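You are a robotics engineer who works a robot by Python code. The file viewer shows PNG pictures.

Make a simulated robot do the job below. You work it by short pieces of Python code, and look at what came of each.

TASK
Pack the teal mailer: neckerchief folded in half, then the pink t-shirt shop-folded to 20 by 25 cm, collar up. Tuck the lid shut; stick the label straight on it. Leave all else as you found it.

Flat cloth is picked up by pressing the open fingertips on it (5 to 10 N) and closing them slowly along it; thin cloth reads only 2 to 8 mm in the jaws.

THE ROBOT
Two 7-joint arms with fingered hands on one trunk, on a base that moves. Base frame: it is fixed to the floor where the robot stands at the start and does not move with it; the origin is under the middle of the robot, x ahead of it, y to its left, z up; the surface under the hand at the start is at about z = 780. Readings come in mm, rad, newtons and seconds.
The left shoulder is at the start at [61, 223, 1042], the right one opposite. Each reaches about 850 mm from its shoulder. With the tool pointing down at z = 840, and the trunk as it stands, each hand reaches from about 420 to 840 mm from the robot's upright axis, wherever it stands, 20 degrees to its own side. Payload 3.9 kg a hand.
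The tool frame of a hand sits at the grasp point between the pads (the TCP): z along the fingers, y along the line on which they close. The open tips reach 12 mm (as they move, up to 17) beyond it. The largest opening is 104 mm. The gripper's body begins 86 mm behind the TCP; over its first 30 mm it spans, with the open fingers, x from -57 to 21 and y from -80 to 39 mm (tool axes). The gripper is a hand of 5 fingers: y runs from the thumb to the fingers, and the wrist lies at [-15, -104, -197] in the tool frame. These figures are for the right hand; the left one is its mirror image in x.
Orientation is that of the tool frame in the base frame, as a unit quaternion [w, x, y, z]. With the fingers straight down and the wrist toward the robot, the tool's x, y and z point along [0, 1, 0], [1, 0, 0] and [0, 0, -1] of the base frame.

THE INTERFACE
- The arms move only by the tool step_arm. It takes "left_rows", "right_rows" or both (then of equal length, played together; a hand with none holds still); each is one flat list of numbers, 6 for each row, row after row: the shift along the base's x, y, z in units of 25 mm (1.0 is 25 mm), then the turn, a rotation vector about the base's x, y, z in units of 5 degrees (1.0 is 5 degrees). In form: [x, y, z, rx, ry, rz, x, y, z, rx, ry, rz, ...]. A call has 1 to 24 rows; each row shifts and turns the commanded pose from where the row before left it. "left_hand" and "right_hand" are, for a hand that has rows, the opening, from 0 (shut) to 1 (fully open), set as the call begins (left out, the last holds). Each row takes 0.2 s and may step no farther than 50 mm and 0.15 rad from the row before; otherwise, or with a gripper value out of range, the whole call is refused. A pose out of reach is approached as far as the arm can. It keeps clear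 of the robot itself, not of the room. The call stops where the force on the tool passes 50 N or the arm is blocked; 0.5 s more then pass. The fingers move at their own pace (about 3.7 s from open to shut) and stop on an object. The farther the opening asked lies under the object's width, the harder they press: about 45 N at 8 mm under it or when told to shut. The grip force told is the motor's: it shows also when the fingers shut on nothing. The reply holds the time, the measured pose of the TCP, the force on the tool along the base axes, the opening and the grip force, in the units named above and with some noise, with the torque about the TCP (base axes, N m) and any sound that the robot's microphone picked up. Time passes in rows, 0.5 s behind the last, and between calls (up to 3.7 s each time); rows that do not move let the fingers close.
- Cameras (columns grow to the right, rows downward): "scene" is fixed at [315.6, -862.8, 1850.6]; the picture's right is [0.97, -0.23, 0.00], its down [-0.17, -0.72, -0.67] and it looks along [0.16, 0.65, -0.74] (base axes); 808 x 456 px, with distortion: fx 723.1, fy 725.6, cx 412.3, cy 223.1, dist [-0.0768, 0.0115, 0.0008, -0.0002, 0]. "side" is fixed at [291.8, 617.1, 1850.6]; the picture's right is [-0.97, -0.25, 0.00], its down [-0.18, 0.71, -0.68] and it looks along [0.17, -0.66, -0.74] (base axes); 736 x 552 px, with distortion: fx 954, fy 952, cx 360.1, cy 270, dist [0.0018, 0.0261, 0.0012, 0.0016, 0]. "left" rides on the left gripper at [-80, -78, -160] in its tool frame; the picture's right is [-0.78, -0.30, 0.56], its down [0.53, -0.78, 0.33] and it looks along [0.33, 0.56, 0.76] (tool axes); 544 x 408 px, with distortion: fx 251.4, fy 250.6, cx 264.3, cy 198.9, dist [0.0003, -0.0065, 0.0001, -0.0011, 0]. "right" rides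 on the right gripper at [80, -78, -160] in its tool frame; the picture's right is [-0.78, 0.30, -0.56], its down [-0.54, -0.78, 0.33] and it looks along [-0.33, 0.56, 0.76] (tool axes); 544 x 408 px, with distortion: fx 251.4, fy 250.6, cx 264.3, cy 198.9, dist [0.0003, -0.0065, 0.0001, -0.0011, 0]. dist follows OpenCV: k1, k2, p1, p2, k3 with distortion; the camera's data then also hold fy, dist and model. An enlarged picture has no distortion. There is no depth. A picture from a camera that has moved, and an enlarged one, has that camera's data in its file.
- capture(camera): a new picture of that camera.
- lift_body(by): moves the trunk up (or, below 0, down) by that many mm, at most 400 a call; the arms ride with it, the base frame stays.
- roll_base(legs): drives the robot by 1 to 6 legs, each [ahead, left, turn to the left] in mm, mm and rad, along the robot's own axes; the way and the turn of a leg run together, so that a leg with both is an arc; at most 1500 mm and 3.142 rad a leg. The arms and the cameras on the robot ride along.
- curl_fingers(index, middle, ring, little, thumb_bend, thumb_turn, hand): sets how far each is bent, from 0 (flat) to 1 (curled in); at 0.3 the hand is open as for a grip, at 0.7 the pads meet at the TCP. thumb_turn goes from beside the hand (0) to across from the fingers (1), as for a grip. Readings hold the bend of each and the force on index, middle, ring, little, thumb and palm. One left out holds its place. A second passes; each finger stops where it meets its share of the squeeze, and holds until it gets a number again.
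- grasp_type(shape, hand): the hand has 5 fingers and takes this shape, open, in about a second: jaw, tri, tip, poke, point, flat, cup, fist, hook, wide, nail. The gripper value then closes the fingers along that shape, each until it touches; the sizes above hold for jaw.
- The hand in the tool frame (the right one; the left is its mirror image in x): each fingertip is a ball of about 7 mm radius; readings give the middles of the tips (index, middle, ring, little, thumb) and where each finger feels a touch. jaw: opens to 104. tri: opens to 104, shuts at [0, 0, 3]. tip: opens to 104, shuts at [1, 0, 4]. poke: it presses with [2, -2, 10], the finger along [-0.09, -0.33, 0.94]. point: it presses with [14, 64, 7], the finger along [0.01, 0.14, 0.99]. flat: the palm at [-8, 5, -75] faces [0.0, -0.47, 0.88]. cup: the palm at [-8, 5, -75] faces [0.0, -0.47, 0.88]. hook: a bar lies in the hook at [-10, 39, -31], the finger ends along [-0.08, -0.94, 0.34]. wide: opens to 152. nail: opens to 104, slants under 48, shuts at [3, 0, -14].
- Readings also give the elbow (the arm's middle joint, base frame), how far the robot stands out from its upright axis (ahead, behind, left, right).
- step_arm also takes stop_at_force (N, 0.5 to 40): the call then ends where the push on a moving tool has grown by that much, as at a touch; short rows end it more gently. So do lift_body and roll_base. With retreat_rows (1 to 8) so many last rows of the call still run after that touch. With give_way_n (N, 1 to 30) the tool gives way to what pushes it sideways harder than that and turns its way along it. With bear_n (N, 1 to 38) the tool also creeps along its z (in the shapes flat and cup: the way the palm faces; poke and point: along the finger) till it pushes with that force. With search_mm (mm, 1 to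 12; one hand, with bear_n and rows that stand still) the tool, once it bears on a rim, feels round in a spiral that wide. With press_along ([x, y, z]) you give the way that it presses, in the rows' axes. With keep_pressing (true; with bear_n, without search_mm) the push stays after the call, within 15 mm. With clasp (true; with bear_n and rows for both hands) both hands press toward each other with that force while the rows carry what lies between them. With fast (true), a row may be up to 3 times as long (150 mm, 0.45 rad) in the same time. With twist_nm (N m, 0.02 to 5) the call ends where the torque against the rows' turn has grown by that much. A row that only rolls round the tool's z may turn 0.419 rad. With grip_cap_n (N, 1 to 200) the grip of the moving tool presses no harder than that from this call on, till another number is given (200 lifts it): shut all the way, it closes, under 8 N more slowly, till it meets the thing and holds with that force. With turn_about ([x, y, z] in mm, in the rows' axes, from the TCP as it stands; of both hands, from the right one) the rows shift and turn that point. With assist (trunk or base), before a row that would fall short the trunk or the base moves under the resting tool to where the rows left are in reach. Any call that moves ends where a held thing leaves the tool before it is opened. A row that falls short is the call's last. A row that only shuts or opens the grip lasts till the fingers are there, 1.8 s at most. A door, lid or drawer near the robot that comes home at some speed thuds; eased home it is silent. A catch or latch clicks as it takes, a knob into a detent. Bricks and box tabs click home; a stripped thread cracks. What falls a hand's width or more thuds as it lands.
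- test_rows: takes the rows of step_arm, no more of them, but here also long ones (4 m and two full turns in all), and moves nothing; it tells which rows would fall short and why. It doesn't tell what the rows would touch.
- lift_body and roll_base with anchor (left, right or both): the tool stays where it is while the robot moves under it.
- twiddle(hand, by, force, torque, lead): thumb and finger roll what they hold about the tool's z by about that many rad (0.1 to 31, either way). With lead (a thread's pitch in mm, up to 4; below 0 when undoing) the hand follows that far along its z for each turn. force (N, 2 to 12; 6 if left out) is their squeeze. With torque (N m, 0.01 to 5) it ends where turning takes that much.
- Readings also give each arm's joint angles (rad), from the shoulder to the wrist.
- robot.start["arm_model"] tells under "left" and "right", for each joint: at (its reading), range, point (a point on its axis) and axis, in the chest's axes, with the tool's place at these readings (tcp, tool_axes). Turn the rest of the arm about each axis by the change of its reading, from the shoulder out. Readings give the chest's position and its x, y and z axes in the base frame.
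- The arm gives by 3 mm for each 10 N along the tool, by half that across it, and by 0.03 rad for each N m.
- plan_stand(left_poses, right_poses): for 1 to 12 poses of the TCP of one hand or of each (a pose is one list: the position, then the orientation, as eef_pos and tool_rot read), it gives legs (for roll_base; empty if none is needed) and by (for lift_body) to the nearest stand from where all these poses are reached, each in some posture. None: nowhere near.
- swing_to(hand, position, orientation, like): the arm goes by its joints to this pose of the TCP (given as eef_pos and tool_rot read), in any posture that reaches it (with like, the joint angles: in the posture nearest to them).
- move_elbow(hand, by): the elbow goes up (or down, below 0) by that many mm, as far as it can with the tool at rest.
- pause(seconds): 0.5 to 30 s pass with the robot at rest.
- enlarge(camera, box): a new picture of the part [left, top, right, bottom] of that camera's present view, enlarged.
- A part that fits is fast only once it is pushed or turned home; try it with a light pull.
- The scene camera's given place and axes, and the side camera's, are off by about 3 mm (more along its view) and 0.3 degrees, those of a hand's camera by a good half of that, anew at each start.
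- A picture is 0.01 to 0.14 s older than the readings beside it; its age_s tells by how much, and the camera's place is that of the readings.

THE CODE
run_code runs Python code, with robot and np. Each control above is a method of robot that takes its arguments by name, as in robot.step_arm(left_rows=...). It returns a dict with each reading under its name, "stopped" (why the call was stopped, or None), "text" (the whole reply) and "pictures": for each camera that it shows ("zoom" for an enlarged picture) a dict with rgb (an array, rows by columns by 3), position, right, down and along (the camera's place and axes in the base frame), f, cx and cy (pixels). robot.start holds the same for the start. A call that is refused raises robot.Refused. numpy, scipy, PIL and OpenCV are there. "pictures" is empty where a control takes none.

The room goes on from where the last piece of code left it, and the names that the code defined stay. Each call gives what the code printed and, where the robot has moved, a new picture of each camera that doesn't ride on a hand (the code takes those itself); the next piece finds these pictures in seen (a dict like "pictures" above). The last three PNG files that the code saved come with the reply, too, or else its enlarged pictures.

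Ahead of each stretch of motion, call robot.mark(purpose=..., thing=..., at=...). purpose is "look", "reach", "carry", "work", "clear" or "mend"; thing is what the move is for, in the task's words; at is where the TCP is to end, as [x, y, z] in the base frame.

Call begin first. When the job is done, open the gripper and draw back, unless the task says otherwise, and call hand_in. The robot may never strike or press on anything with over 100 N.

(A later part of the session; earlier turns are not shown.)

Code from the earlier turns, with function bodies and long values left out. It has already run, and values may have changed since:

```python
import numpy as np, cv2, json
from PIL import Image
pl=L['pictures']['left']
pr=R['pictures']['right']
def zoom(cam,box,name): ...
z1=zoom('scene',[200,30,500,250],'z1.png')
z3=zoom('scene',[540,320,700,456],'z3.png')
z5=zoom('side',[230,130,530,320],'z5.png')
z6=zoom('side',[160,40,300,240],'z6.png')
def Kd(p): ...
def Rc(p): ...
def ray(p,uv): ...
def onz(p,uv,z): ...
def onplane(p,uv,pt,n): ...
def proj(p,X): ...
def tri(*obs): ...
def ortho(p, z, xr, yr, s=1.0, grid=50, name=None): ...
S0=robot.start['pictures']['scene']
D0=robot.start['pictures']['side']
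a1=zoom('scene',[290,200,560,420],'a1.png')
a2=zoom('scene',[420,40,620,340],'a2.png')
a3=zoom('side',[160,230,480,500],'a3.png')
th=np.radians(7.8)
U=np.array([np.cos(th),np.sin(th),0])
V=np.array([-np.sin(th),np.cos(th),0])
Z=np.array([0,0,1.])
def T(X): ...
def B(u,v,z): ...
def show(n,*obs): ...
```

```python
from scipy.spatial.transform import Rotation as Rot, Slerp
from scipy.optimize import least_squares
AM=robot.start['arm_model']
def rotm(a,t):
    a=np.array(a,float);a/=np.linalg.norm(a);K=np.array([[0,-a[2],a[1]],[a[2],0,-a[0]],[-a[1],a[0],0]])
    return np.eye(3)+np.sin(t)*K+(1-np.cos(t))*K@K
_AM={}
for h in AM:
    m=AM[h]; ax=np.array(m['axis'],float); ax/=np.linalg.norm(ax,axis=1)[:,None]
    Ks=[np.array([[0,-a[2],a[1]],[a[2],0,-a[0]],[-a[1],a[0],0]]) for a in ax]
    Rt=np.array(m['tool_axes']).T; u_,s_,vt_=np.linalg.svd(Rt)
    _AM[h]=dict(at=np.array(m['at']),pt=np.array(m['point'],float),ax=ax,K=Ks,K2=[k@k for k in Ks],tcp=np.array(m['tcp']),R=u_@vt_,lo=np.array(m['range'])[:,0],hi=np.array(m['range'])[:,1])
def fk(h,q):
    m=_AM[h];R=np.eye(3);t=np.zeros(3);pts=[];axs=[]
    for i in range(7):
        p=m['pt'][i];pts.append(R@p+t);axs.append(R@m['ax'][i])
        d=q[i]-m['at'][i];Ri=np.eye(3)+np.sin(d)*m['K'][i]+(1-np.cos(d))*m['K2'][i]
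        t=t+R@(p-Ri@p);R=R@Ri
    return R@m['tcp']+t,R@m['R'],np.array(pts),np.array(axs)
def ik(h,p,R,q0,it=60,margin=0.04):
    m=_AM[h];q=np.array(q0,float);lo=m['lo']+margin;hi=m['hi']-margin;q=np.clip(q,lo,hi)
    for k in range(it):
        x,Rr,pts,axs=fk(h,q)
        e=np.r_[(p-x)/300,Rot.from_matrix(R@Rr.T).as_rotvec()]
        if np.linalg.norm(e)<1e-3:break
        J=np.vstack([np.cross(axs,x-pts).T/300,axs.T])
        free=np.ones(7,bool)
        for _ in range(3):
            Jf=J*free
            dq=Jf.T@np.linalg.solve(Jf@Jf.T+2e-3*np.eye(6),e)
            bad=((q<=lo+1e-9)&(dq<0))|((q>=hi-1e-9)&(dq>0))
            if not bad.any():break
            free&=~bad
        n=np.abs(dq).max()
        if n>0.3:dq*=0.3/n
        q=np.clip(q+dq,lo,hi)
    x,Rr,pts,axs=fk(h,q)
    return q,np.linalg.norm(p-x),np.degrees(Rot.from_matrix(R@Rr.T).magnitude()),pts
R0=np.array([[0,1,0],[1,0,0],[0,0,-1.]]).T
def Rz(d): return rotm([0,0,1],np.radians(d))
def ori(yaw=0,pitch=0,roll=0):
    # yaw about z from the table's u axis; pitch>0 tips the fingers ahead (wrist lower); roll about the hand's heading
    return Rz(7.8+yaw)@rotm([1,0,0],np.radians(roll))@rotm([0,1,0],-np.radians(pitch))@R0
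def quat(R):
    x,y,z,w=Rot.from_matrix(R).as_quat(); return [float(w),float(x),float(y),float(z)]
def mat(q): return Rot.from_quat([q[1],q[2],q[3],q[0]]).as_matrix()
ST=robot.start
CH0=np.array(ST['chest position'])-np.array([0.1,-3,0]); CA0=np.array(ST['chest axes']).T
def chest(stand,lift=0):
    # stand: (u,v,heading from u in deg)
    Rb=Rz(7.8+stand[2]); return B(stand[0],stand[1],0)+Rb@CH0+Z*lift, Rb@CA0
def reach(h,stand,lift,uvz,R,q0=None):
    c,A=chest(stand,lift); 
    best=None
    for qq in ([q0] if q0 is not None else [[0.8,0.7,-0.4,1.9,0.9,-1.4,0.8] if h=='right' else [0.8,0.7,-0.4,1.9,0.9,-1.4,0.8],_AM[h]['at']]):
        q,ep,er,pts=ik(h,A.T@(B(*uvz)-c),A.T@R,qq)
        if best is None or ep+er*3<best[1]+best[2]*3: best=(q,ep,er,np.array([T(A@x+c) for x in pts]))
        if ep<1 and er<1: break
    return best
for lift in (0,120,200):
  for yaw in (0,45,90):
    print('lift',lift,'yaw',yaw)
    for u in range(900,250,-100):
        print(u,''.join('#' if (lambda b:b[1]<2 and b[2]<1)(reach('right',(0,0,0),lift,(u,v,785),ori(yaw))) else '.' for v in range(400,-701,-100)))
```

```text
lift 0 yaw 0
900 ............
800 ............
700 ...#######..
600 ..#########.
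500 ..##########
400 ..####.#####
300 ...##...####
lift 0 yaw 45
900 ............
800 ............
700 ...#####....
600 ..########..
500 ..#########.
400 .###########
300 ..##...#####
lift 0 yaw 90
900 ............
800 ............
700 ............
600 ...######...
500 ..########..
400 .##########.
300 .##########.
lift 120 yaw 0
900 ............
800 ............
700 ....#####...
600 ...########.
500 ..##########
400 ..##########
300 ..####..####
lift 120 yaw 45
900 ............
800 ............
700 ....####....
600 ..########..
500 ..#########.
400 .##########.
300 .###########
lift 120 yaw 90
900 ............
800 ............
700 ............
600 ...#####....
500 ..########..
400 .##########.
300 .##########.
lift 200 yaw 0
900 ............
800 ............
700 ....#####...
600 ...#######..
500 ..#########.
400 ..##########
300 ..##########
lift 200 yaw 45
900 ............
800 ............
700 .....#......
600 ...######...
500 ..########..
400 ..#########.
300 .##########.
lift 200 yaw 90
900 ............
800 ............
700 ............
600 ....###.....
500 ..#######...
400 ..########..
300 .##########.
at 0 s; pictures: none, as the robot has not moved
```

```python
def pose(uvz,R): return [float(x) for x in B(*uvz)]+quat(R)
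LP=[((525,-432,795),ori(-25)),((420,-432,880),ori(-25)),((322,-432,795),ori(-25,15)),((330,-440,1010),ori(-30)),((500,-125,1000),ori(-30)),((430,-125,798),ori(-30,15))]
RP=[((525,-623,795),ori(15)),((420,-623,880),ori(15)),((322,-623,795),ori(15,15)),((330,-610,1010),ori(25)),((500,-290,1000),ori(25)),((430,-290,798),ori(25,15))]
r=robot.plan_stand(left_poses=[pose(*a) for a in LP],right_poses=[pose(*a) for a in RP]); print(r['text'])
def margin(h,q):
    m=_AM[h]; return np.minimum(q-m['lo'],m['hi']-q).min()
def check(stand,lift,LP,RP,verbose=True):
    ok=0
    for h,PP in (('left',LP),('right',RP)):
        for a in PP:
            q,ep,er,pts=reach(h,stand,lift,*a)
            ok+= (ep<2 and er<1)
            if verbose: print(h,a[0],'err %.1f %.1f'%(ep,er),q.round(2),'elbow',pts[3].round(),'wrist',pts[5].round())
    return ok
for st in [(-100,-300,-20),(-130,-300,-20),(-130,-280,-25),(-150,-300,-10)]:
    for lift in (0,80,150): print(st,lift,check(st,lift,LP,RP,False))
check((-130,-300,-20),80,LP,RP)
```

```text
legs: [[0.0, -225.0, 0.0]]
by: 0.0
(-100, -300, -20) 0 12
(-100, -300, -20) 80 12
(-100, -300, -20) 150 12
(-130, -300, -20) 0 12
(-130, -300, -20) 80 12
(-130, -300, -20) 150 12
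(-130, -280, -25) 0 11
(-130, -280, -25) 80 12
(-130, -280, -25) 150 11
(-150, -300, -10) 0 12
(-150, -300, -10) 80 12
(-150, -300, -10) 150 12
left (525, -432, 795) err 0.0 0.0 [ 1.09  0.28 -0.85  1.32  0.44 -1.27  0.62] elbow [ 275. -124.  936.] wrist [ 437. -374.  992.]
left (420, -432, 880) err 0.0 0.0 [ 1.11  0.34 -0.88  1.8   0.47 -1.67  0.85] elbow [ 281. -107.  944.] wrist [ 332. -374. 1077.]
left (322, -432, 795) err 0.0 0.0 [ 0.67  0.35 -1.03  2.1  -0.14 -1.53  1.  ] elbow [186. -71. 851.] wrist [ 191. -354.  958.]
left (330, -440, 1010) err 0.1 0.0 [ 1.46  0.31 -0.95  2.02  0.83 -1.95  1.09] elbow [ 322. -133. 1041.] wrist [ 247. -375. 1207.]
left (500, -125, 1000) err 0.1 0.0 [ 1.03  1.04 -0.32  1.81  1.14 -1.58  0.23] elbow [ 233.  105. 1022.] wrist [ 417.  -60. 1197.]
left (430, -125, 798) err 0.2 0.0 [-0.08  1.16 -0.05  2.1   0.65 -0.67  0.54] elbow [ 94. 179. 990.] wrist [306. -36. 961.]
right (525, -623, 795) err 0.0 0.0 [ 1.3   0.13 -0.8   0.7   0.93 -0.99 -0.29] elbow [ 125. -657.  992.] wrist [ 428. -665.  992.]
right (420, -623, 880) err 0.0 0.0 [ 1.17  0.45 -0.75  1.48  0.91 -1.33  0.06] elbow [  50. -739.  968.] wrist [ 323. -665. 1077.]
right (322, -623, 795) err 0.0 0.0 [ 0.62  0.73 -0.62  1.92  0.77 -0.9   0.12] elbow [-104. -767.  901.] wrist [ 179. -677.  958.]
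right (330, -610, 1010) err 0.0 0.0 [ 1.3   0.59 -0.62  1.8   1.19 -1.65  0.1 ] elbow [  36. -777. 1013.] wrist [ 242. -668. 1207.]
right (500, -290, 1000) err 0.2 0.0 [ 1.62 -0.35 -0.94  0.83  0.84 -1.33  0.22] elbow [ 179. -512. 1093.] wrist [ 412. -348. 1197.]
right (430, -290, 798) err 0.0 0.0 [ 0.98 -0.05 -1.12  1.44  0.34 -0.99  0.47] elbow [  90. -579.  901.] wrist [ 299. -368.  962.]
at 0 s; pictures: scene, side
```

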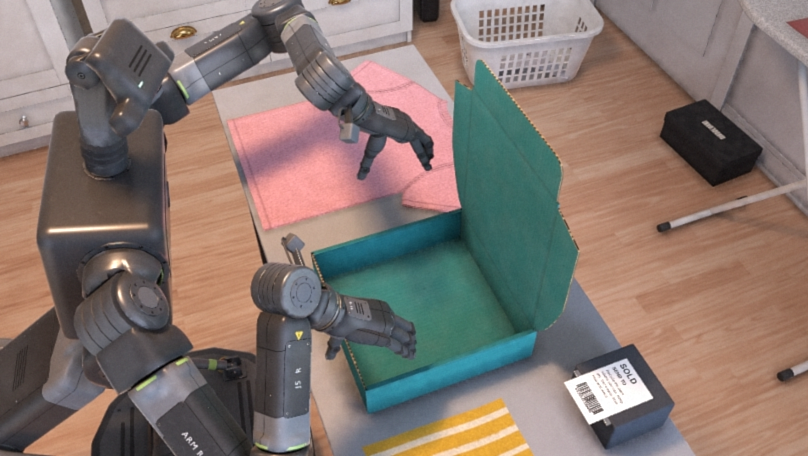

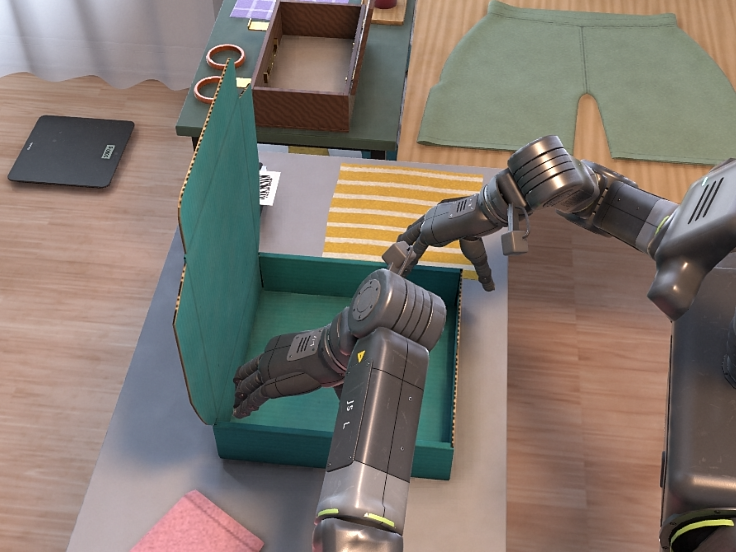

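```python
e1=zoom('side',[320,150,490,278],'e1.png')
e2=zoom('scene',[380,150,480,225],'e2.png')
e3=zoom('side',[130,470,270,552],'e3.png')
```

```text
e1.png (550, 736, 3) 4092.8 175.4 516.0
e2.png (455, 808, 3) 4400.1 295.8 443.8
e3.png (550, 736, 3) 5011.8 1209.5 -941.6
at 0 s; pictures: e1.png, e2.png, e3.png
```

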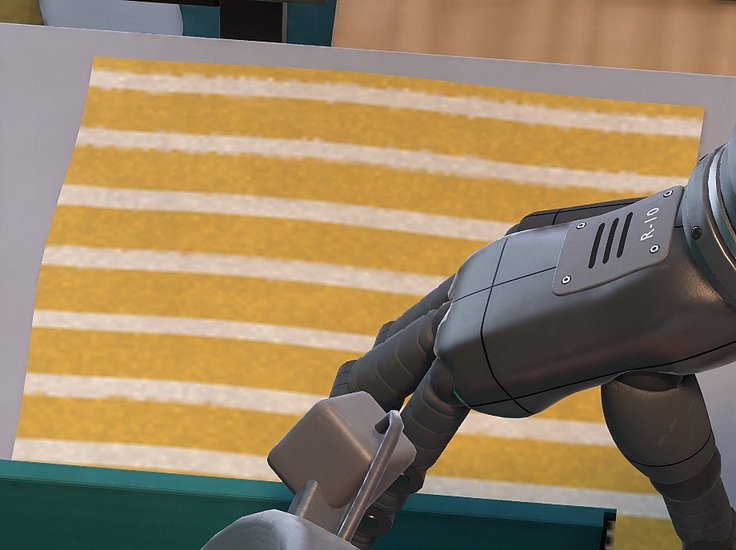

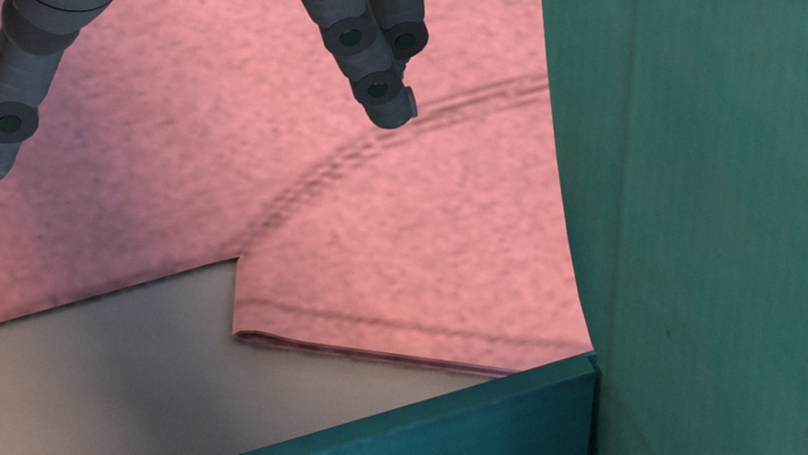

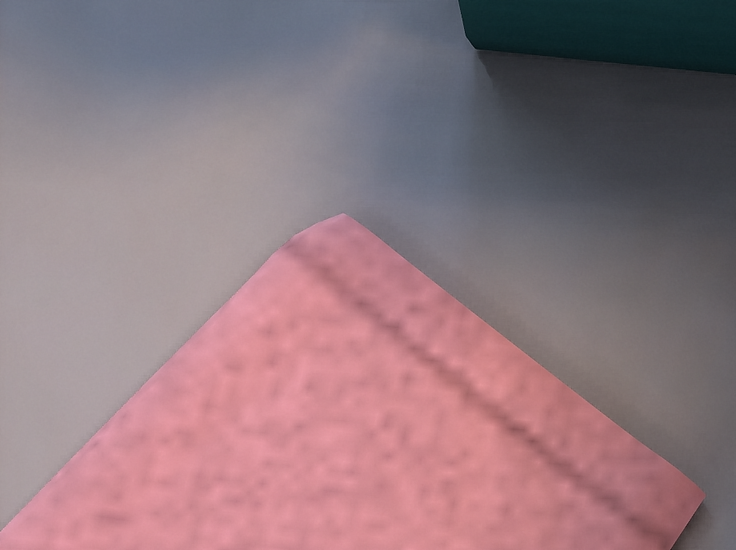

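```python
last=dict(robot.start)
def upd(r):
    for k,v in r.items():
        if k not in('pictures','text'): last[k]=v
    return r
def cur(h): return np.array(last[h+'_eef_pos'],float),mat(last[h+'_tool_rot'])
def ypr(R):
    M=Rz(-7.8)@R@R0.T
    a=Rot.from_matrix(M).as_euler('ZXY',degrees=True); return np.array([a[0],-a[2],a[1]]).round(1)
def rep(r=None,hs=('left','right'),full=False):
    if r is not None:
        print('t',r.get('time_s'),'stopped:',r.get('stopped'))
        known=set(robot.start.keys())
        for k,v in r.items():
            if k not in known: print('  ',k,':',v)
    for h in hs:
        p,R=cur(h); f=np.array(last[h+'_force'],float)
        print(' ',h,T(p),'ypr',ypr(R),'F',T(f),'w',last[h+'_width'],'grip',last[h+'_finger_force'],'ff',last[h+'_finger forces'],'elbow',T(last[h+'_elbow']).round())
        if full: print('     tips',last[h+'_fingertips'],'q',last[h+'_joint angles'])
def standnow():
    x,y,hd=last['robot x, y, heading']; t=T([x,y,0]); return (t[0],t[1],round(np.degrees(hd)-7.8,1))
def leg_to(st):
    x,y,hd=last['robot x, y, heading']; d=Rz(-np.degrees(hd))@(B(st[0],st[1],0)-np.array([x,y,0])); t=np.radians(st[2]+7.8)-hd
    if abs(t)<1e-4: return [float(d[0]),float(d[1]),0.]
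    M=np.array([[np.sin(t),-(1-np.cos(t))],[1-np.cos(t),np.sin(t)]])/t
    a=np.linalg.solve(M,d[:2]); return [float(a[0]),float(a[1]),float(t)]
def mark(purpose,thing,uvz): robot.mark(purpose=purpose,thing=thing,at=[float(round(x,1)) for x in B(*uvz)])
mark('reach','neckerchief',(510,-627,797))
r=upd(robot.lift_body(by=80)); rep(r); print(last['chest position'],last['chest axes'])
leg=leg_to((-90,-290,-18)); print(leg)
r=upd(robot.roll_base(legs=[leg])); rep(r); print(standnow()); print(r['text'])
```

```text
t 1.6 stopped: None
  left [ 504.   -27.2 1048.1] ypr [-7.8 -0.5  0.2] F [-0.1  0.1  0.2] w 103.7 grip 0.2 ff [0.0, 0.0, 0.0, 0.0, 0.0, 0.1] elbow [ 386.  266. 1098.]
  right [ 353.8 -305.4  970.4] ypr [-8.  -0.4  0.1] F [-0.6  0.1 -0.2] w 103.7 grip 0.0 ff [0.0, 0.0, 0.0, 0.0, 0.0, 0.1] elbow [ 107. -503.  989.]
[-5.7, -1.4, 1131.0] [[0.9969, 0.0001, -0.0786], [0.0, 1.0, 0.0012], [0.0786, -0.0012, 0.9969]]
[-23.383126405672208, -300.1902721932368, -0.1780235837034216]
t 4.2 stopped: None
  left [ 400.1 -402.8 1049.4] ypr [-18.   -0.4   0.3] F [0.  0.2 0.3] w 103.7 grip 0.2 ff [0.1, 0.0, 0.0, 0.1, 0.1, 0.1] elbow [ 337.  -92. 1099.]
  right [ 204.  -649.5  971.1] ypr [-18.1  -0.3   0.1] F [-0.2  0.5 -0.2] w 103.7 grip 0.0 ff [0.0, 0.1, 0.1, 0.1, 0.0, 0.0] elbow [ -73. -800.  989.]
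(np.float64(-93.1), np.float64(-289.0), np.float64(-18.2))
time_s: 4.2
left_eef_pos: [451.1, -344.8, 1049.4]
left_tool_rot: [-0.004, 0.767, 0.641, 0.0]
left_force: [0.0, 0.2, 0.3]
left_wrist_torque: [-0.02, 0.03, -0.01]
left_width: 103.7
left_finger_force: 0.2
left_shape: jaw
left_bend: [0.3, 0.3, 0.3, 0.3, 0.3, 0.97]
left_finger forces: [0.1, 0.0, 0.0, 0.1, 0.1, 0.1]
left_fingertips: [[-6.3, 58.2, 2.6], [10.4, 59.4, 4.3], [28.2, 60.6, 0.3], [42.4, 56.6, -18.8], [-0.6, -58.4, 2.2]]
left_joint angles: [1.522, 0.337, -1.026, 1.82, 0.894, -1.913, 1.155]
left_elbow: [346.0, -46.0, 1099.0]
right_eef_pos: [290.3, -615.8, 971.1]
right_tool_rot: [-0.003, 0.768, 0.641, -0.001]
right_force: [-0.3, 0.5, -0.2]
right_wrist_torque: [-0.07, -0.05, -0.03]
right_width: 103.7
right_finger_force: 0.0
right_shape: jaw
right_bend: [0.3, 0.3, 0.3, 0.3, 0.3, 0.97]
right_finger forces: [0.0, 0.1, 0.1, 0.1, 0.0, 0.0]
right_fingertips: [[5.7, 58.5, 3.8], [-10.9, 58.4, 3.5], [-28.1, 59.3, 0.2], [-43.8, 56.7, -19.3], [0.2, -59.2, 2.1]]
right_joint angles: [0.778, 0.939, -0.347, 2.416, 0.951, -1.871, 0.883]
right_elbow: [36.0, -802.0, 989.0]
trunk travel left (down, up): [-246.0, 145.0]
robot x, y, heading: [-53.0, -299.0, -0.182]
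stands out: [580.0, 400.0, 380.0, 560.0]
chest position: [-56.6, -296.3, 1131.1]
chest axes: [[0.9812, -0.1767, -0.0779], [0.1774, 0.9841, 0.0019], [0.0763, -0.0156, 0.997]]
at 4 s; pictures: scene, side
```

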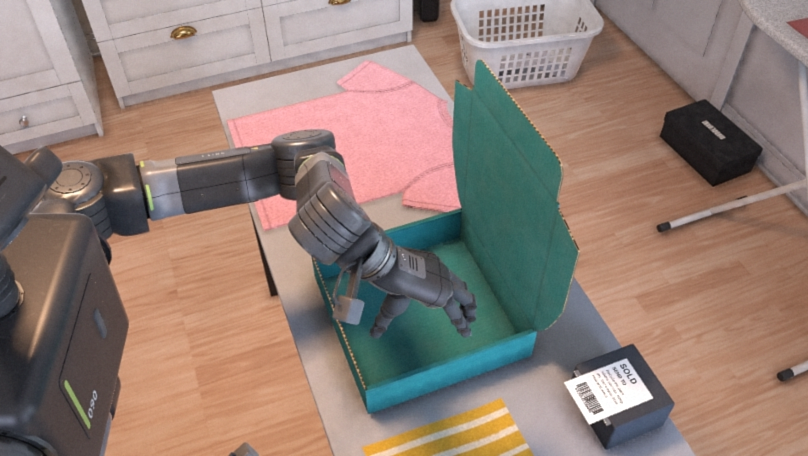

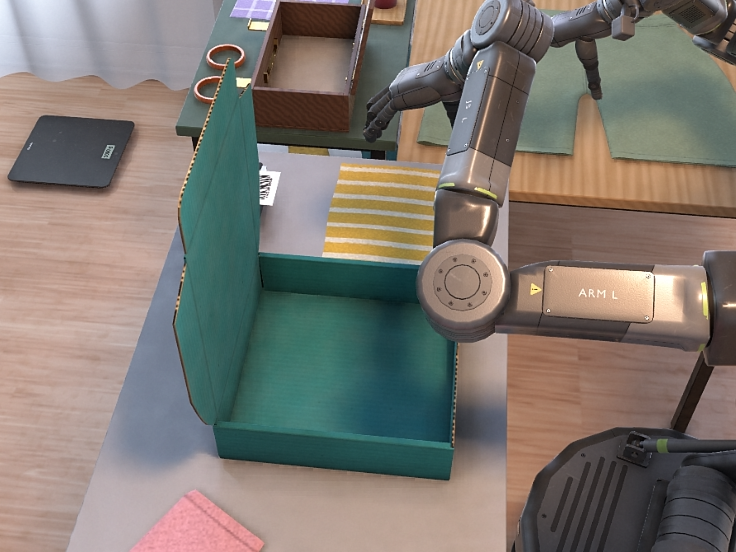

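```python
def cap(c): return robot.capture(camera=c)['pictures'][c]
def save(p,name,s=2):
    im=Image.fromarray(p['rgb']); im.resize((int(im.width*s),int(im.height*s)),Image.LANCZOS).save(name)
def TP(p):
    # the same picture with its camera given in table axes
    q=dict(p); M=np.array([U,V,Z])
    for k in('position','right','down','along'): q[k]=M@np.array(p[k],float)
    return q
def top(p,z,ur,vr,s=2,name=None,grid=50): return ortho(TP(p),z,ur,vr,s,grid,name)
def side_by(ims,name): Image.fromarray(np.hstack(ims)).save(name)
pl=cap('left');pr=cap('right')
side_by([cv2.resize(pl['rgb'],None,fx=1.4,fy=1.4),cv2.resize(pr['rgb'],None,fx=1.4,fy=1.4)],'h.png')
side_by([top(pl,781,(250,600),(-700,-350),2),top(pr,781,(250,600),(-700,-350),2)],'t.png')
```

```text
at 4 s; pictures: h.png, t.png
```

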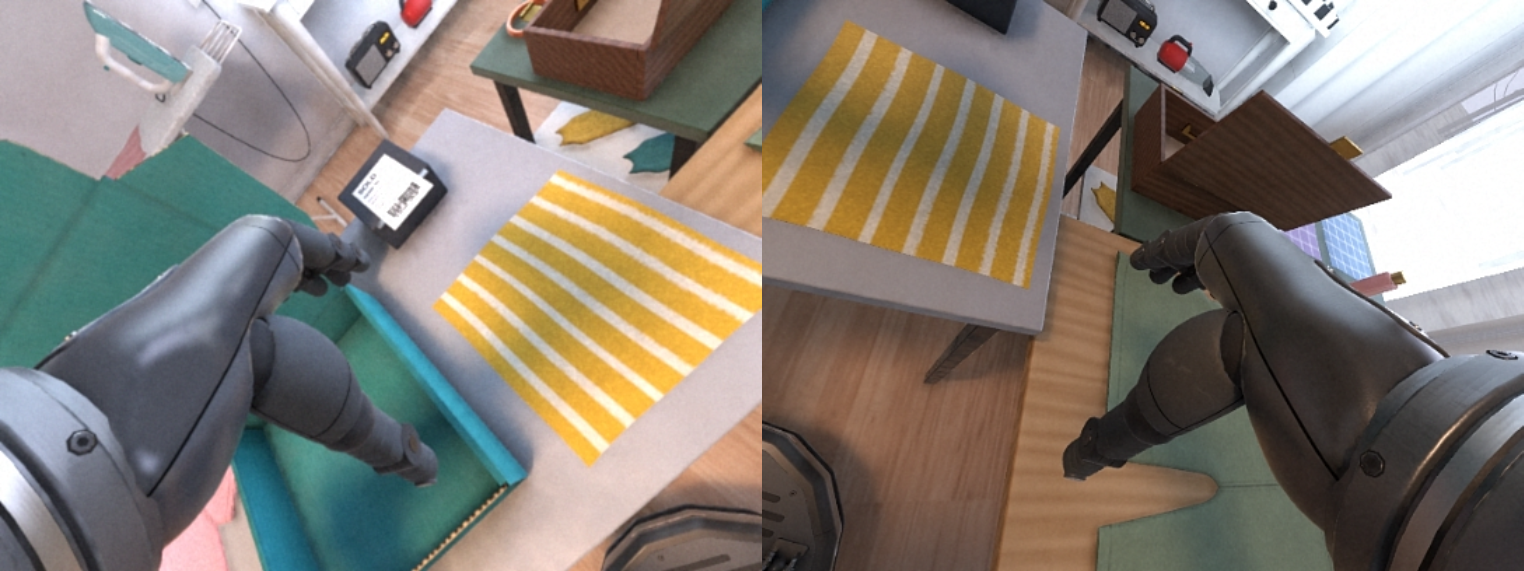

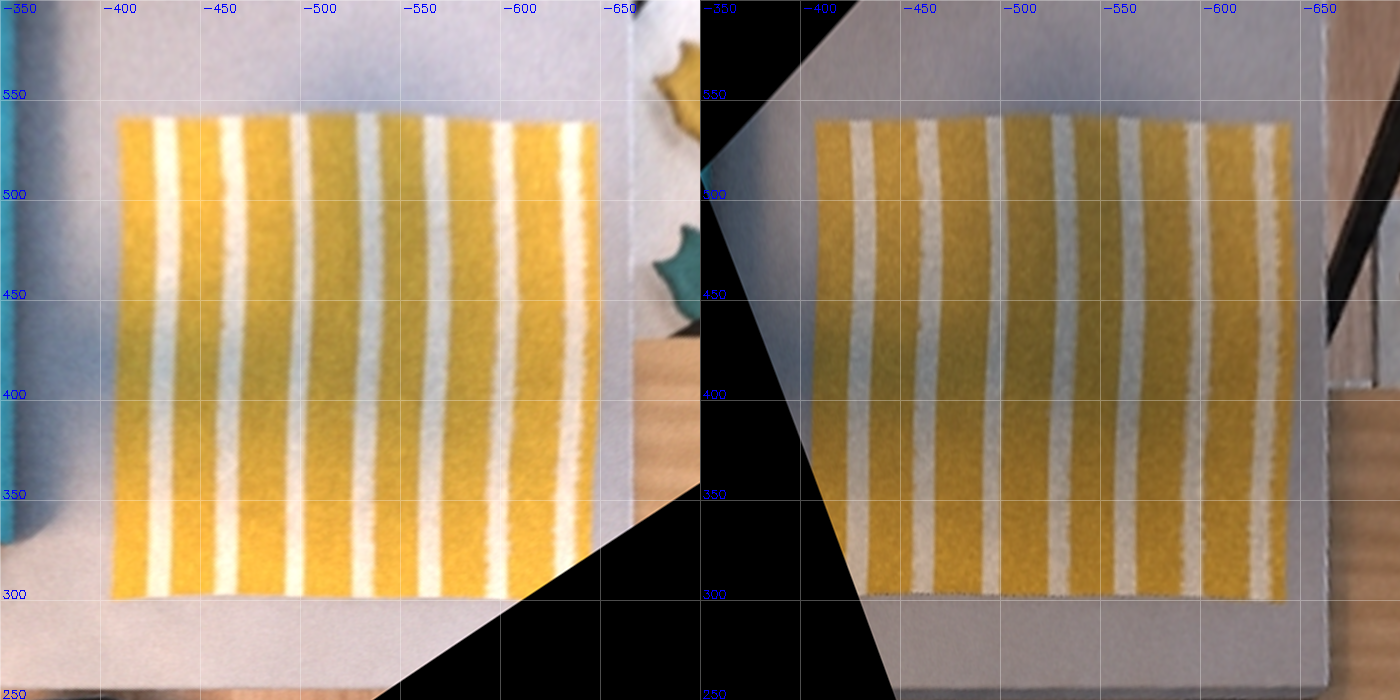

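```python
from scipy.interpolate import PchipInterpolator, CubicSpline
from scipy.spatial.transform import RotationSpline
def sample(h,wps,n,ease=True,ts=None,start=None):
    p0,Rs=cur(h) if start is None else start
    P=[p0]+[B(*w[0]) for w in wps]; Rr=[Rs]
    for w in wps: Rr.append(Rr[-1] if w[1] is None else w[1])
    P=np.array(P)
    if ts is None:
        d=[max(np.linalg.norm(P[i+1]-P[i]),250*Rot.from_matrix(Rr[i+1]@Rr[i].T).magnitude(),1e-3) for i in range(len(P)-1)]
        t=np.r_[0,np.cumsum(d)];t/=t[-1]
    else: t=np.r_[0,ts]/ts[-1]
    s=np.linspace(0,1,n+1)
    if ease: s=s-0.6*np.sin(2*np.pi*s)/(2*np.pi)
    s=np.clip(s,0,1)
    X=PchipInterpolator(t,P)(s); Q=Slerp(t,Rot.from_matrix(np.array(Rr)))(s).as_matrix()
    return X,Q
def torows(X,Q):
    rows=[]
    for i in range(len(X)-1):
        rows+=list((X[i+1]-X[i])/25)+list(np.degrees(Rot.from_matrix(Q[i+1]@Q[i].T).as_rotvec())/5)
    return [round(float(x),4) for x in rows]
def build(L=None,R=None,n=None,speed=32,ease=True,ts=None,hold=0):
    W={h:w for h,w in(('left',L),('right',R)) if w is not None}
    nn=n or 1
    while True:
        rows={h:torows(*sample(h,w,nn,ease,ts)) for h,w in W.items()}
        mx=max(np.linalg.norm(np.reshape(r,(-1,6))[:,:3],axis=1).max()*25 for r in rows.values())
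        mr=max(np.linalg.norm(np.reshape(r,(-1,6))[:,3:],axis=1).max()*5 for r in rows.values())
        if (mx<=(49 if n else min(49,speed*1.5)) and mr<=8.4): break
        nn+=1
    return {h+'_rows':r+[0.]*(6*hold) for h,r in rows.items()},nn+hold
def test(L=None,R=None,**k):
    rows,n=build(L,R,**k)
    if n>24: rows={a:b for a,b in build(L,R,**dict(k,n=1))[0].items()}; 
    n2=len(list(rows.values())[0])//6
    if n2>24:
        rows={h+'_rows':torows(*sample(h,w,24,False,k.get('ts'))) for h,w in(('left',L),('right',R)) if w is not None}
    r=robot.test_rows(**rows); print('rows',n,'|',r['text']); return r
def go(L=None,R=None,lh=None,rh=None,n=None,speed=32,ease=True,ts=None,hold=0,quiet=False,**kw):
    rows,n=build(L,R,n,speed,ease,ts,hold)
    k=int(np.ceil(n/24)); per=int(np.ceil(n/k))
    for i in range(0,n,per):
        a={key:v[6*i:6*(i+per)] for key,v in rows.items()}
        if i==0:
            if lh is not None:a['left_hand']=float(lh)
            if rh is not None:a['right_hand']=float(rh)
        r=upd(robot.step_arm(**a,**kw))
        if r.get('stopped'): break
    if not quiet: rep(r,[h for h,w in(('left',L),('right',R)) if w is not None])
    return r
def here(h,du=0,dv=0,dz=0):
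    p,R=cur(h); return ((p@U+du,p@V+dv,p[2]+dz),R)
def tips(h):
    p,R=cur(h); return np.array([T(p+R@np.array(t)) for t in last[h+'_fingertips']])
Lw=[((345,-436,900),ori(-40)),((334,-438.5,815),ori(-45))]
Rw=[((310,-620,890),ori(32)),((332.5,-611,815),ori(45))]
t=test(Lw,Rw)
if 'short' not in t['text'] or 'no row' in t['text'].lower():
    pass
```

```text
rows 13 | every row is in reach
left fingertips at the last pose, as now bent (base frame): [[432.0, -427.0, 813.0], [443.0, -414.0, 812.0], [455.0, -401.0, 816.0], [461.0, -387.0, 835.0], [343.0, -352.0, 814.0]]
right fingertips at the last pose, as now bent (base frame): [[442.0, -509.0, 813.0], [456.0, -518.0, 812.0], [470.0, -528.0, 816.0], [481.0, -539.0, 836.0], [376.0, -605.0, 814.0]]
at 4 s; pictures: scene, side
```

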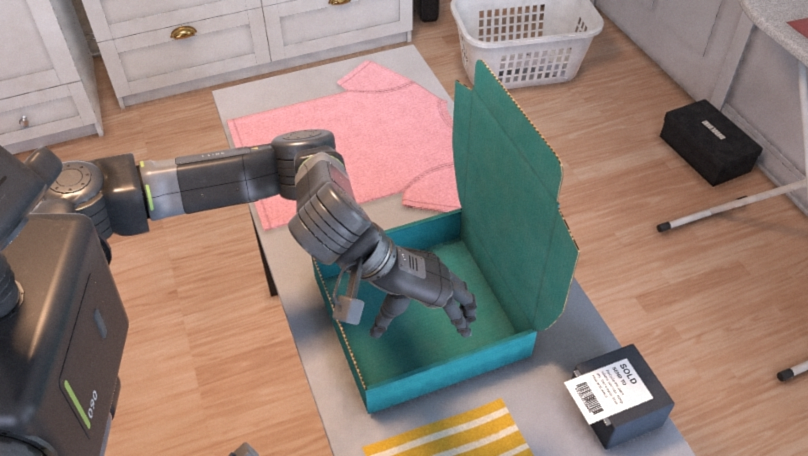

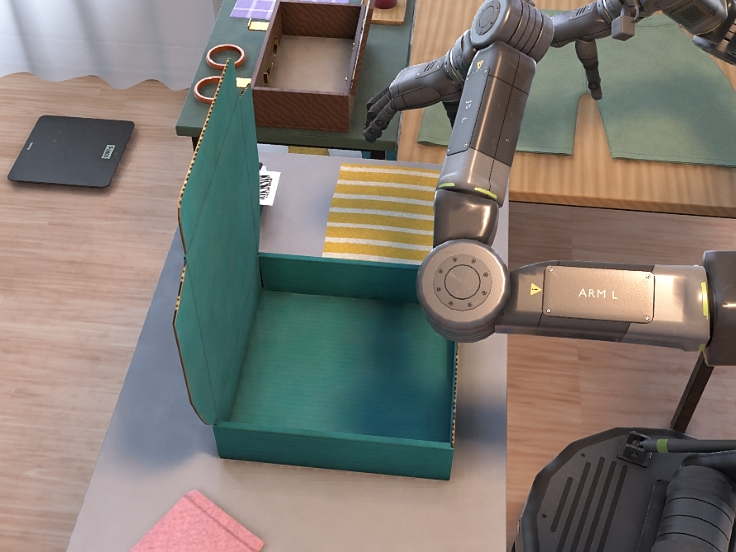

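```python
Lf=Lw+[((351,-455,796),ori(-45)),((375,-455,840),ori(-40,-5)),((420,-455,862),ori(-35,-10)),((470,-456,842),ori(-30,-15)),((497,-456,803),ori(-27,-18))]
Rf=Rw+[((349,-594,796),ori(45)),((373,-595,840),ori(40,-5)),((419,-596,862),ori(35,-10)),((469,-598,842),ori(30,-15)),((495,-599,803),ori(27,-18))]
t=test(Lf,Rf)
mark('reach','neckerchief',(332.5,-611,797))
Lw[-1]=((334,-438.5,810),ori(-45)); Rw[-1]=((332.5,-611,810),ori(45))
r=go(Lw,Rw,lh=0.47,rh=0.47,n=13); rep(None,full=True)
print(tips('left'),tips('right'))
def hands(name='h.png',s=1.4):
    global pl,pr
    pl=cap('left');pr=cap('right')
    side_by([cv2.resize(pl['rgb'],None,fx=s,fy=s,interpolation=cv2.INTER_CUBIC),cv2.resize(pr['rgb'],None,fx=s,fy=s,interpolation=cv2.INTER_CUBIC)],name)
hands()
```

```text
rows 22 | every row is in reach
left fingertips at the last pose, as now bent (base frame): [[603.0, -406.0, 783.0], [609.0, -390.0, 782.0], [617.0, -375.0, 785.0], [625.0, -361.0, 804.0], [500.0, -364.0, 820.0]]
right fingertips at the last pose, as now bent (base frame): [[612.0, -488.0, 784.0], [622.0, -502.0, 783.0], [633.0, -515.0, 786.0], [645.0, -525.0, 805.0], [524.0, -557.0, 821.0]]
t 8.2 stopped: None
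   left joints allow a turn about the tool's z of : [3.665, -2.094]
   right joints allow a turn about the tool's z of : [1.92, -2.618]
  left [ 333.8 -436.9  811.4] ypr [-45.   -0.1  -0.2] F [-0.1  0.   0. ] w 48.2 grip 0.1 ff [0.1, 0.1, 0.0, 0.0, 0.0, 0.1] elbow [305. -51. 988.]
  right [ 332.6 -609.2  812.1] ypr [45.   0.2  0.2] F [-0.3  0.5  0.1] w 49.0 grip 0.1 ff [0.0, 0.0, 0.0, 0.0, 0.0, 0.0] elbow [ -20. -754.  939.]
  left [ 333.8 -436.9  811.4] ypr [-45.   -0.1  -0.2] F [-0.1  0.   0. ] w 48.2 grip 0.1 ff [0.1, 0.1, 0.0, 0.0, 0.0, 0.1] elbow [305. -51. 988.]
     tips [[-5.9, 31.8, 4.6], [10.6, 30.6, 3.5], [28.0, 31.6, 0.4], [43.0, 33.5, -12.2], [0.8, -31.8, 2.5]] q [1.157, 0.443, -1.407, 1.934, 0.602, -1.302, 1.011]
  right [ 332.6 -609.2  812.1] ypr [45.   0.2  0.2] F [-0.3  0.5  0.1] w 49.0 grip 0.1 ff [0.0, 0.0, 0.0, 0.0, 0.0, 0.0] elbow [ -20. -754.  939.]
     tips [[6.4, 30.9, 4.3], [-11.4, 32.5, 3.1], [-26.8, 32.2, 0.7], [-43.9, 34.0, -12.1], [0.1, -32.8, 2.5]] q [0.773, 0.695, -0.648, 1.67, 1.264, -1.279, -0.525]
[[ 352.1 -463.6  806.8]
 [ 362.9 -451.1  807.8]
 [ 375.9 -439.5  810.8]
 [ 387.9 -430.2  823.4]
 [ 311.8 -413.9  809. ]] [[ 349.9 -582.8  807.9]
 [ 363.6 -594.2  809.1]
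 [ 374.3 -605.4  811.4]
 [ 387.7 -616.2  824.2]
 [ 309.3 -632.3  809.5]]
at 8 s; pictures: scene, side, h.png
```

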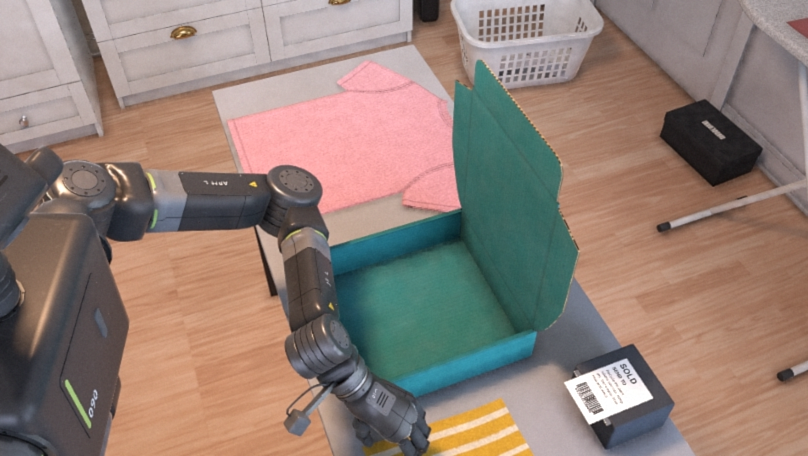

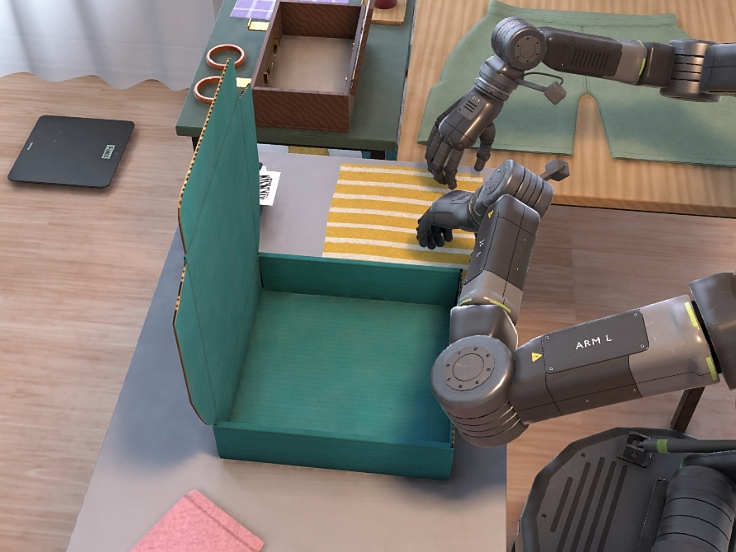

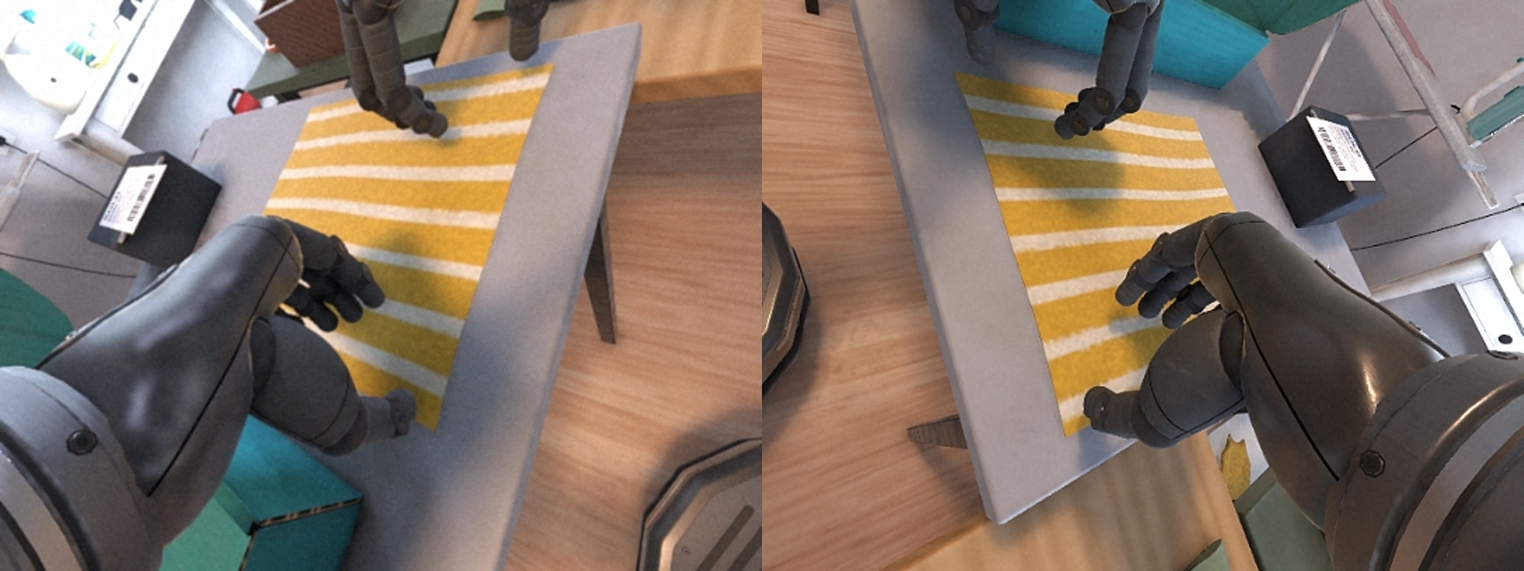

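```python
mark('reach','neckerchief',(332.5,-611,792))
r=go([((334,-438.5,796),ori(-45,1.5))],[((332.5,-610.5,796),ori(45,1.5))],n=3,quiet=True)
r=upd(robot.step_arm(left_rows=[0]*6*5,right_rows=[0]*6*5,bear_n=7)); rep(r)
print(tips('left'),tips('right'))
```

```text
t 10.4 stopped: None
   left_mean force : [0.2, 0.1, 4.49]
   left_touch : [None, None, None, None, [-3.4, -36.3, 12.1]]
   right_mean force : [-0.23, 0.34, 4.54]
   left joints allow a turn about the tool's z of : [3.665, -1.047]
   right joints allow a turn about the tool's z of : [2.443, -2.618]
  left [ 333.1 -438.9  792.6] ypr [-45.    1.4  -0. ] F [ 0.4 -0.3  8.4] w 48.2 grip 0.1 ff [0.0, 0.1, 0.0, 0.0, 1.1, 0.0] elbow [299. -50. 976.]
  right [ 332.2 -610.8  792.3] ypr [45.   1.1 -0.5] F [-0.2  0.5  7.2] w 49.3 grip 0.1 ff [0.1, 0.0, 0.1, 0.0, 0.0, 0.0] elbow [ -27. -751.  932.]
[[ 351.5 -465.6  788.8]
 [ 362.3 -453.1  789.8]
 [ 375.3 -441.4  792.9]
 [ 387.  -431.9  805.6]
 [ 311.2 -415.9  789.3]] [[ 349.6 -584.4  788.6]
 [ 363.3 -595.9  789.9]
 [ 373.9 -607.   792.5]
 [ 387.  -617.9  805.4]
 [ 310.2 -633.2  789.4]]
at 10 s; pictures: scene, side
```

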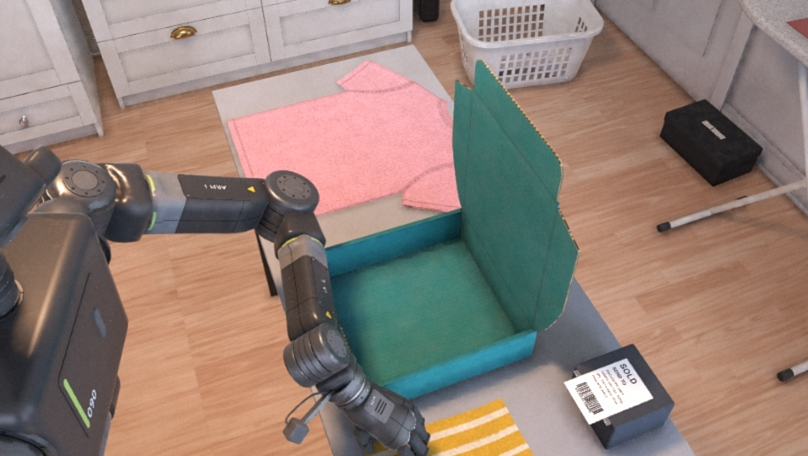

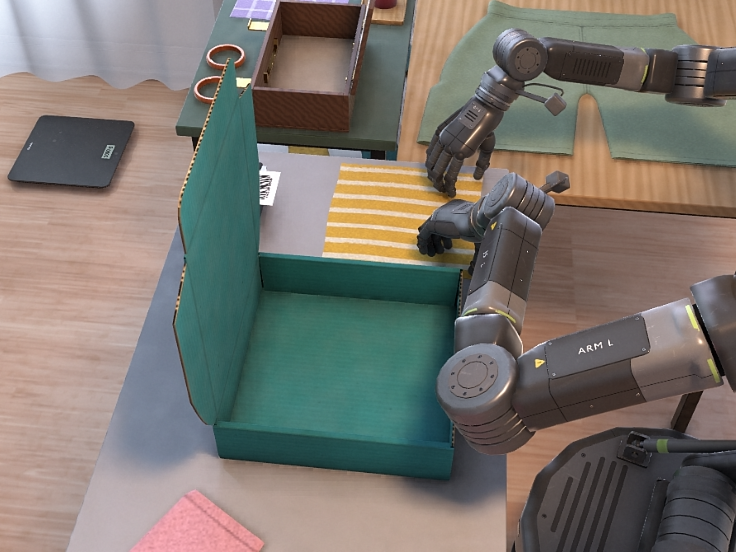

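```python
def cop(h):
    p,R=cur(h); f=R.T@np.array(last[h+'_force']); t=R.T@np.array(last[h+'_wrist_torque'])
    print(h,'tool F',f.round(1),'tool T',t.round(3),'centre of pressure x,y',np.round([-(t[1]*1000-11*f[0])/f[2],(t[0]*1000+11*f[1])/f[2]],1))
cop('left');cop('right')
hands()
```

```text
left tool F [ 0.1  0.6 -8.4] tool T [ 0.316 -0.014  0.009] centre of pressure x,y [ -1.8 -38.5]
right tool F [ 0.5  0.4 -7.2] tool T [ 0.27  -0.042  0.037] centre of pressure x,y [ -6.6 -38.1]
at 10 s; pictures: h.png
```

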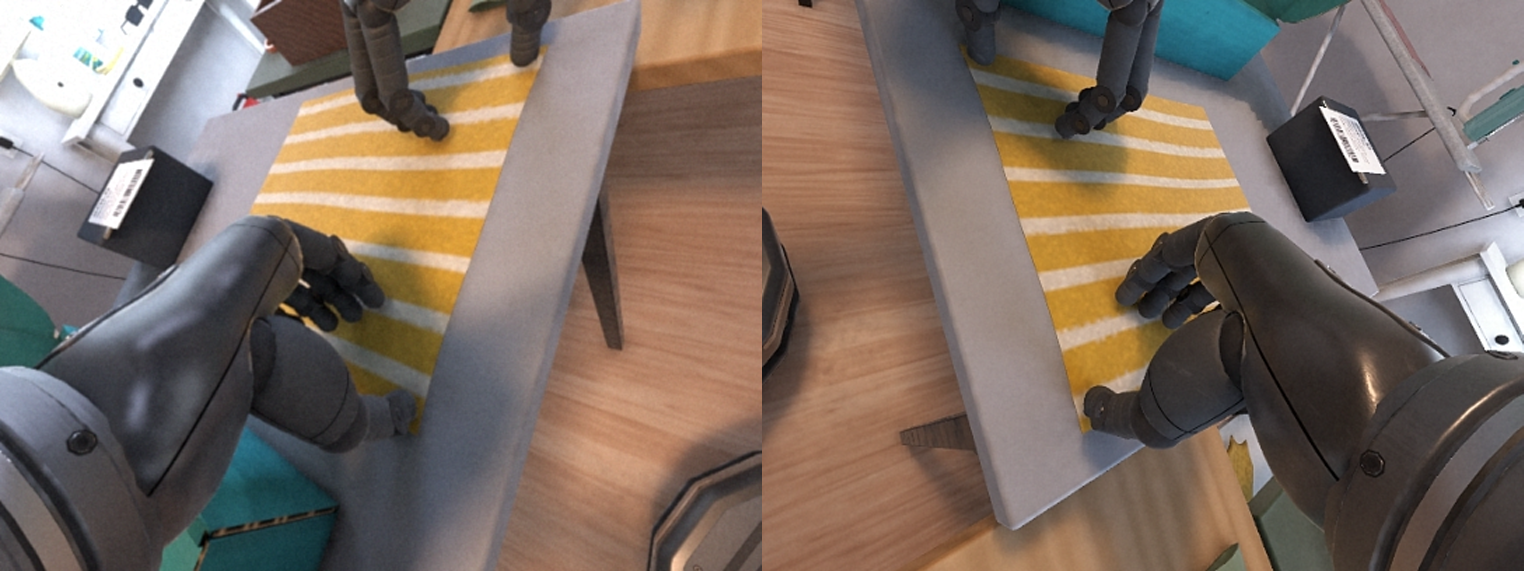

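```python
r=go([(here('left',dz=-1.2)[0],ori(-45,-0.7))],[(here('right',dz=-1.2)[0],ori(45,-0.9))],n=2,ease=False,hold=2,bear_n=7)
cop('left');cop('right')
```

```text
t 11.8 stopped: None
   left_mean force : [-0.31, 0.39, 6.74]
   left_touch : [[-10.1, 33.7, 11.6], None, None, None, None]
   right_mean force : [-0.31, 0.03, 6.43]
   left joints allow a turn about the tool's z of : [3.491, -2.094]
   right joints allow a turn about the tool's z of : [2.443, -2.618]
  left [ 334.1 -439.8  792. ] ypr [-45.    0.1   0.1] F [-0.3  0.9  7.5] w 47.9 grip 0.2 ff [0.6, 0.1, 0.0, 0.0, 0.1, 0.1] elbow [300. -53. 978.]
  right [ 332.6 -610.2  792.2] ypr [45.  -0.4 -0. ] F [-0.3 -0.2  6.2] w 48.2 grip 0.1 ff [0.1, 0.1, 0.0, 0.0, 0.0, 0.1] elbow [ -22. -750.  933.]
left tool F [ 0.5 -0.9 -7.5] tool T [-0.114 -0.001  0.01 ] centre of pressure x,y [-0.9 16.5]
right tool F [ 0.1 -0.4 -6.2] tool T [ 0.046 -0.072 -0.01 ] centre of pressure x,y [-11.9  -6.7]
at 12 s; pictures: scene, side
```

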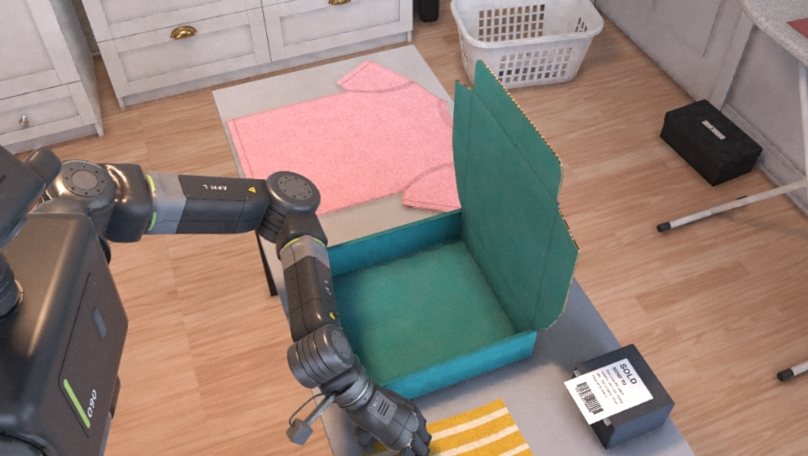

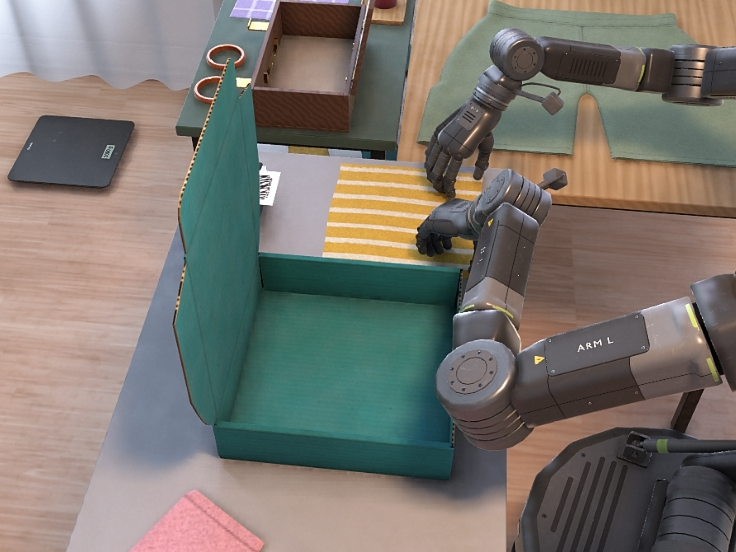

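```python
def pinch(hs,frac=1.0,force=7,w_to=0.0,hold=3,cap=None):
    # frac=+1: the fingers stay on the spot, -1: the thumb stays
    a={};ws={h:last[h+'_width'] for h in hs}
    n=int(np.ceil((max(ws.values())-w_to*104)/5.6))
    for h in hs:
        p,R=cur(h); d=R[:,1].copy(); d[2]=0; d/=np.linalg.norm(d)
        f=frac[h] if isinstance(frac,dict) else frac
        step=d*f*(ws[h]-max(3,w_to*104))/2/n/25
        a[h+'_rows']=[float(x) for x in list(step)+[0,0,0]]*n+[0.]*6*hold; a[h+'_hand']=w_to
    if cap: a['grip_cap_n']=cap
    r=upd(robot.step_arm(bear_n=force,**a)); rep(r,hs); return r
mark('work','neckerchief',(349,-594,792))
r=pinch(['left','right'])
hands()
def zz(name='z.png',box=(170,150,370,350)):
    a=robot.enlarge(camera='left',box=list(box))['pictures']['zoom']; b=robot.enlarge(camera='right',box=[544-box[2]-14,box[1],544-box[0]-14,box[3]])['pictures']['zoom']
    side_by([cv2.resize(x['rgb'],None,fx=1.4,fy=1.4,interpolation=cv2.INTER_CUBIC) for x in(a,b)],name); return a,b
zz(box=(190,180,350,300));
```

```text
t 14.6 stopped: None
   left_mean force : [-1.14, 0.47, 6.29]
   right_mean force : [-0.65, -0.49, 5.5]
   left joints allow a turn about the tool's z of : [3.316, -2.443]
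   right joints allow a turn about the tool's z of : [2.443, -2.443]
  left [ 350.  -455.3  792. ] ypr [-45.   -0.2   0.1] F [-1.   0.6  5.3] w 0.0 grip 44.9 ff [0.0, 0.0, 0.0, 0.0, 0.0, 0.0] elbow [302. -69. 980.]
  right [ 348.1 -594.1  790.7] ypr [45.  -0.4  0.1] F [ 0.4 -0.1  2.3] w 0.0 grip 45.2 ff [0.1, 0.1, 0.1, 0.0, 0.0, 0.0] elbow [  -5. -739.  931.]
at 16 s; pictures: scene, side, h.png, z.png
```

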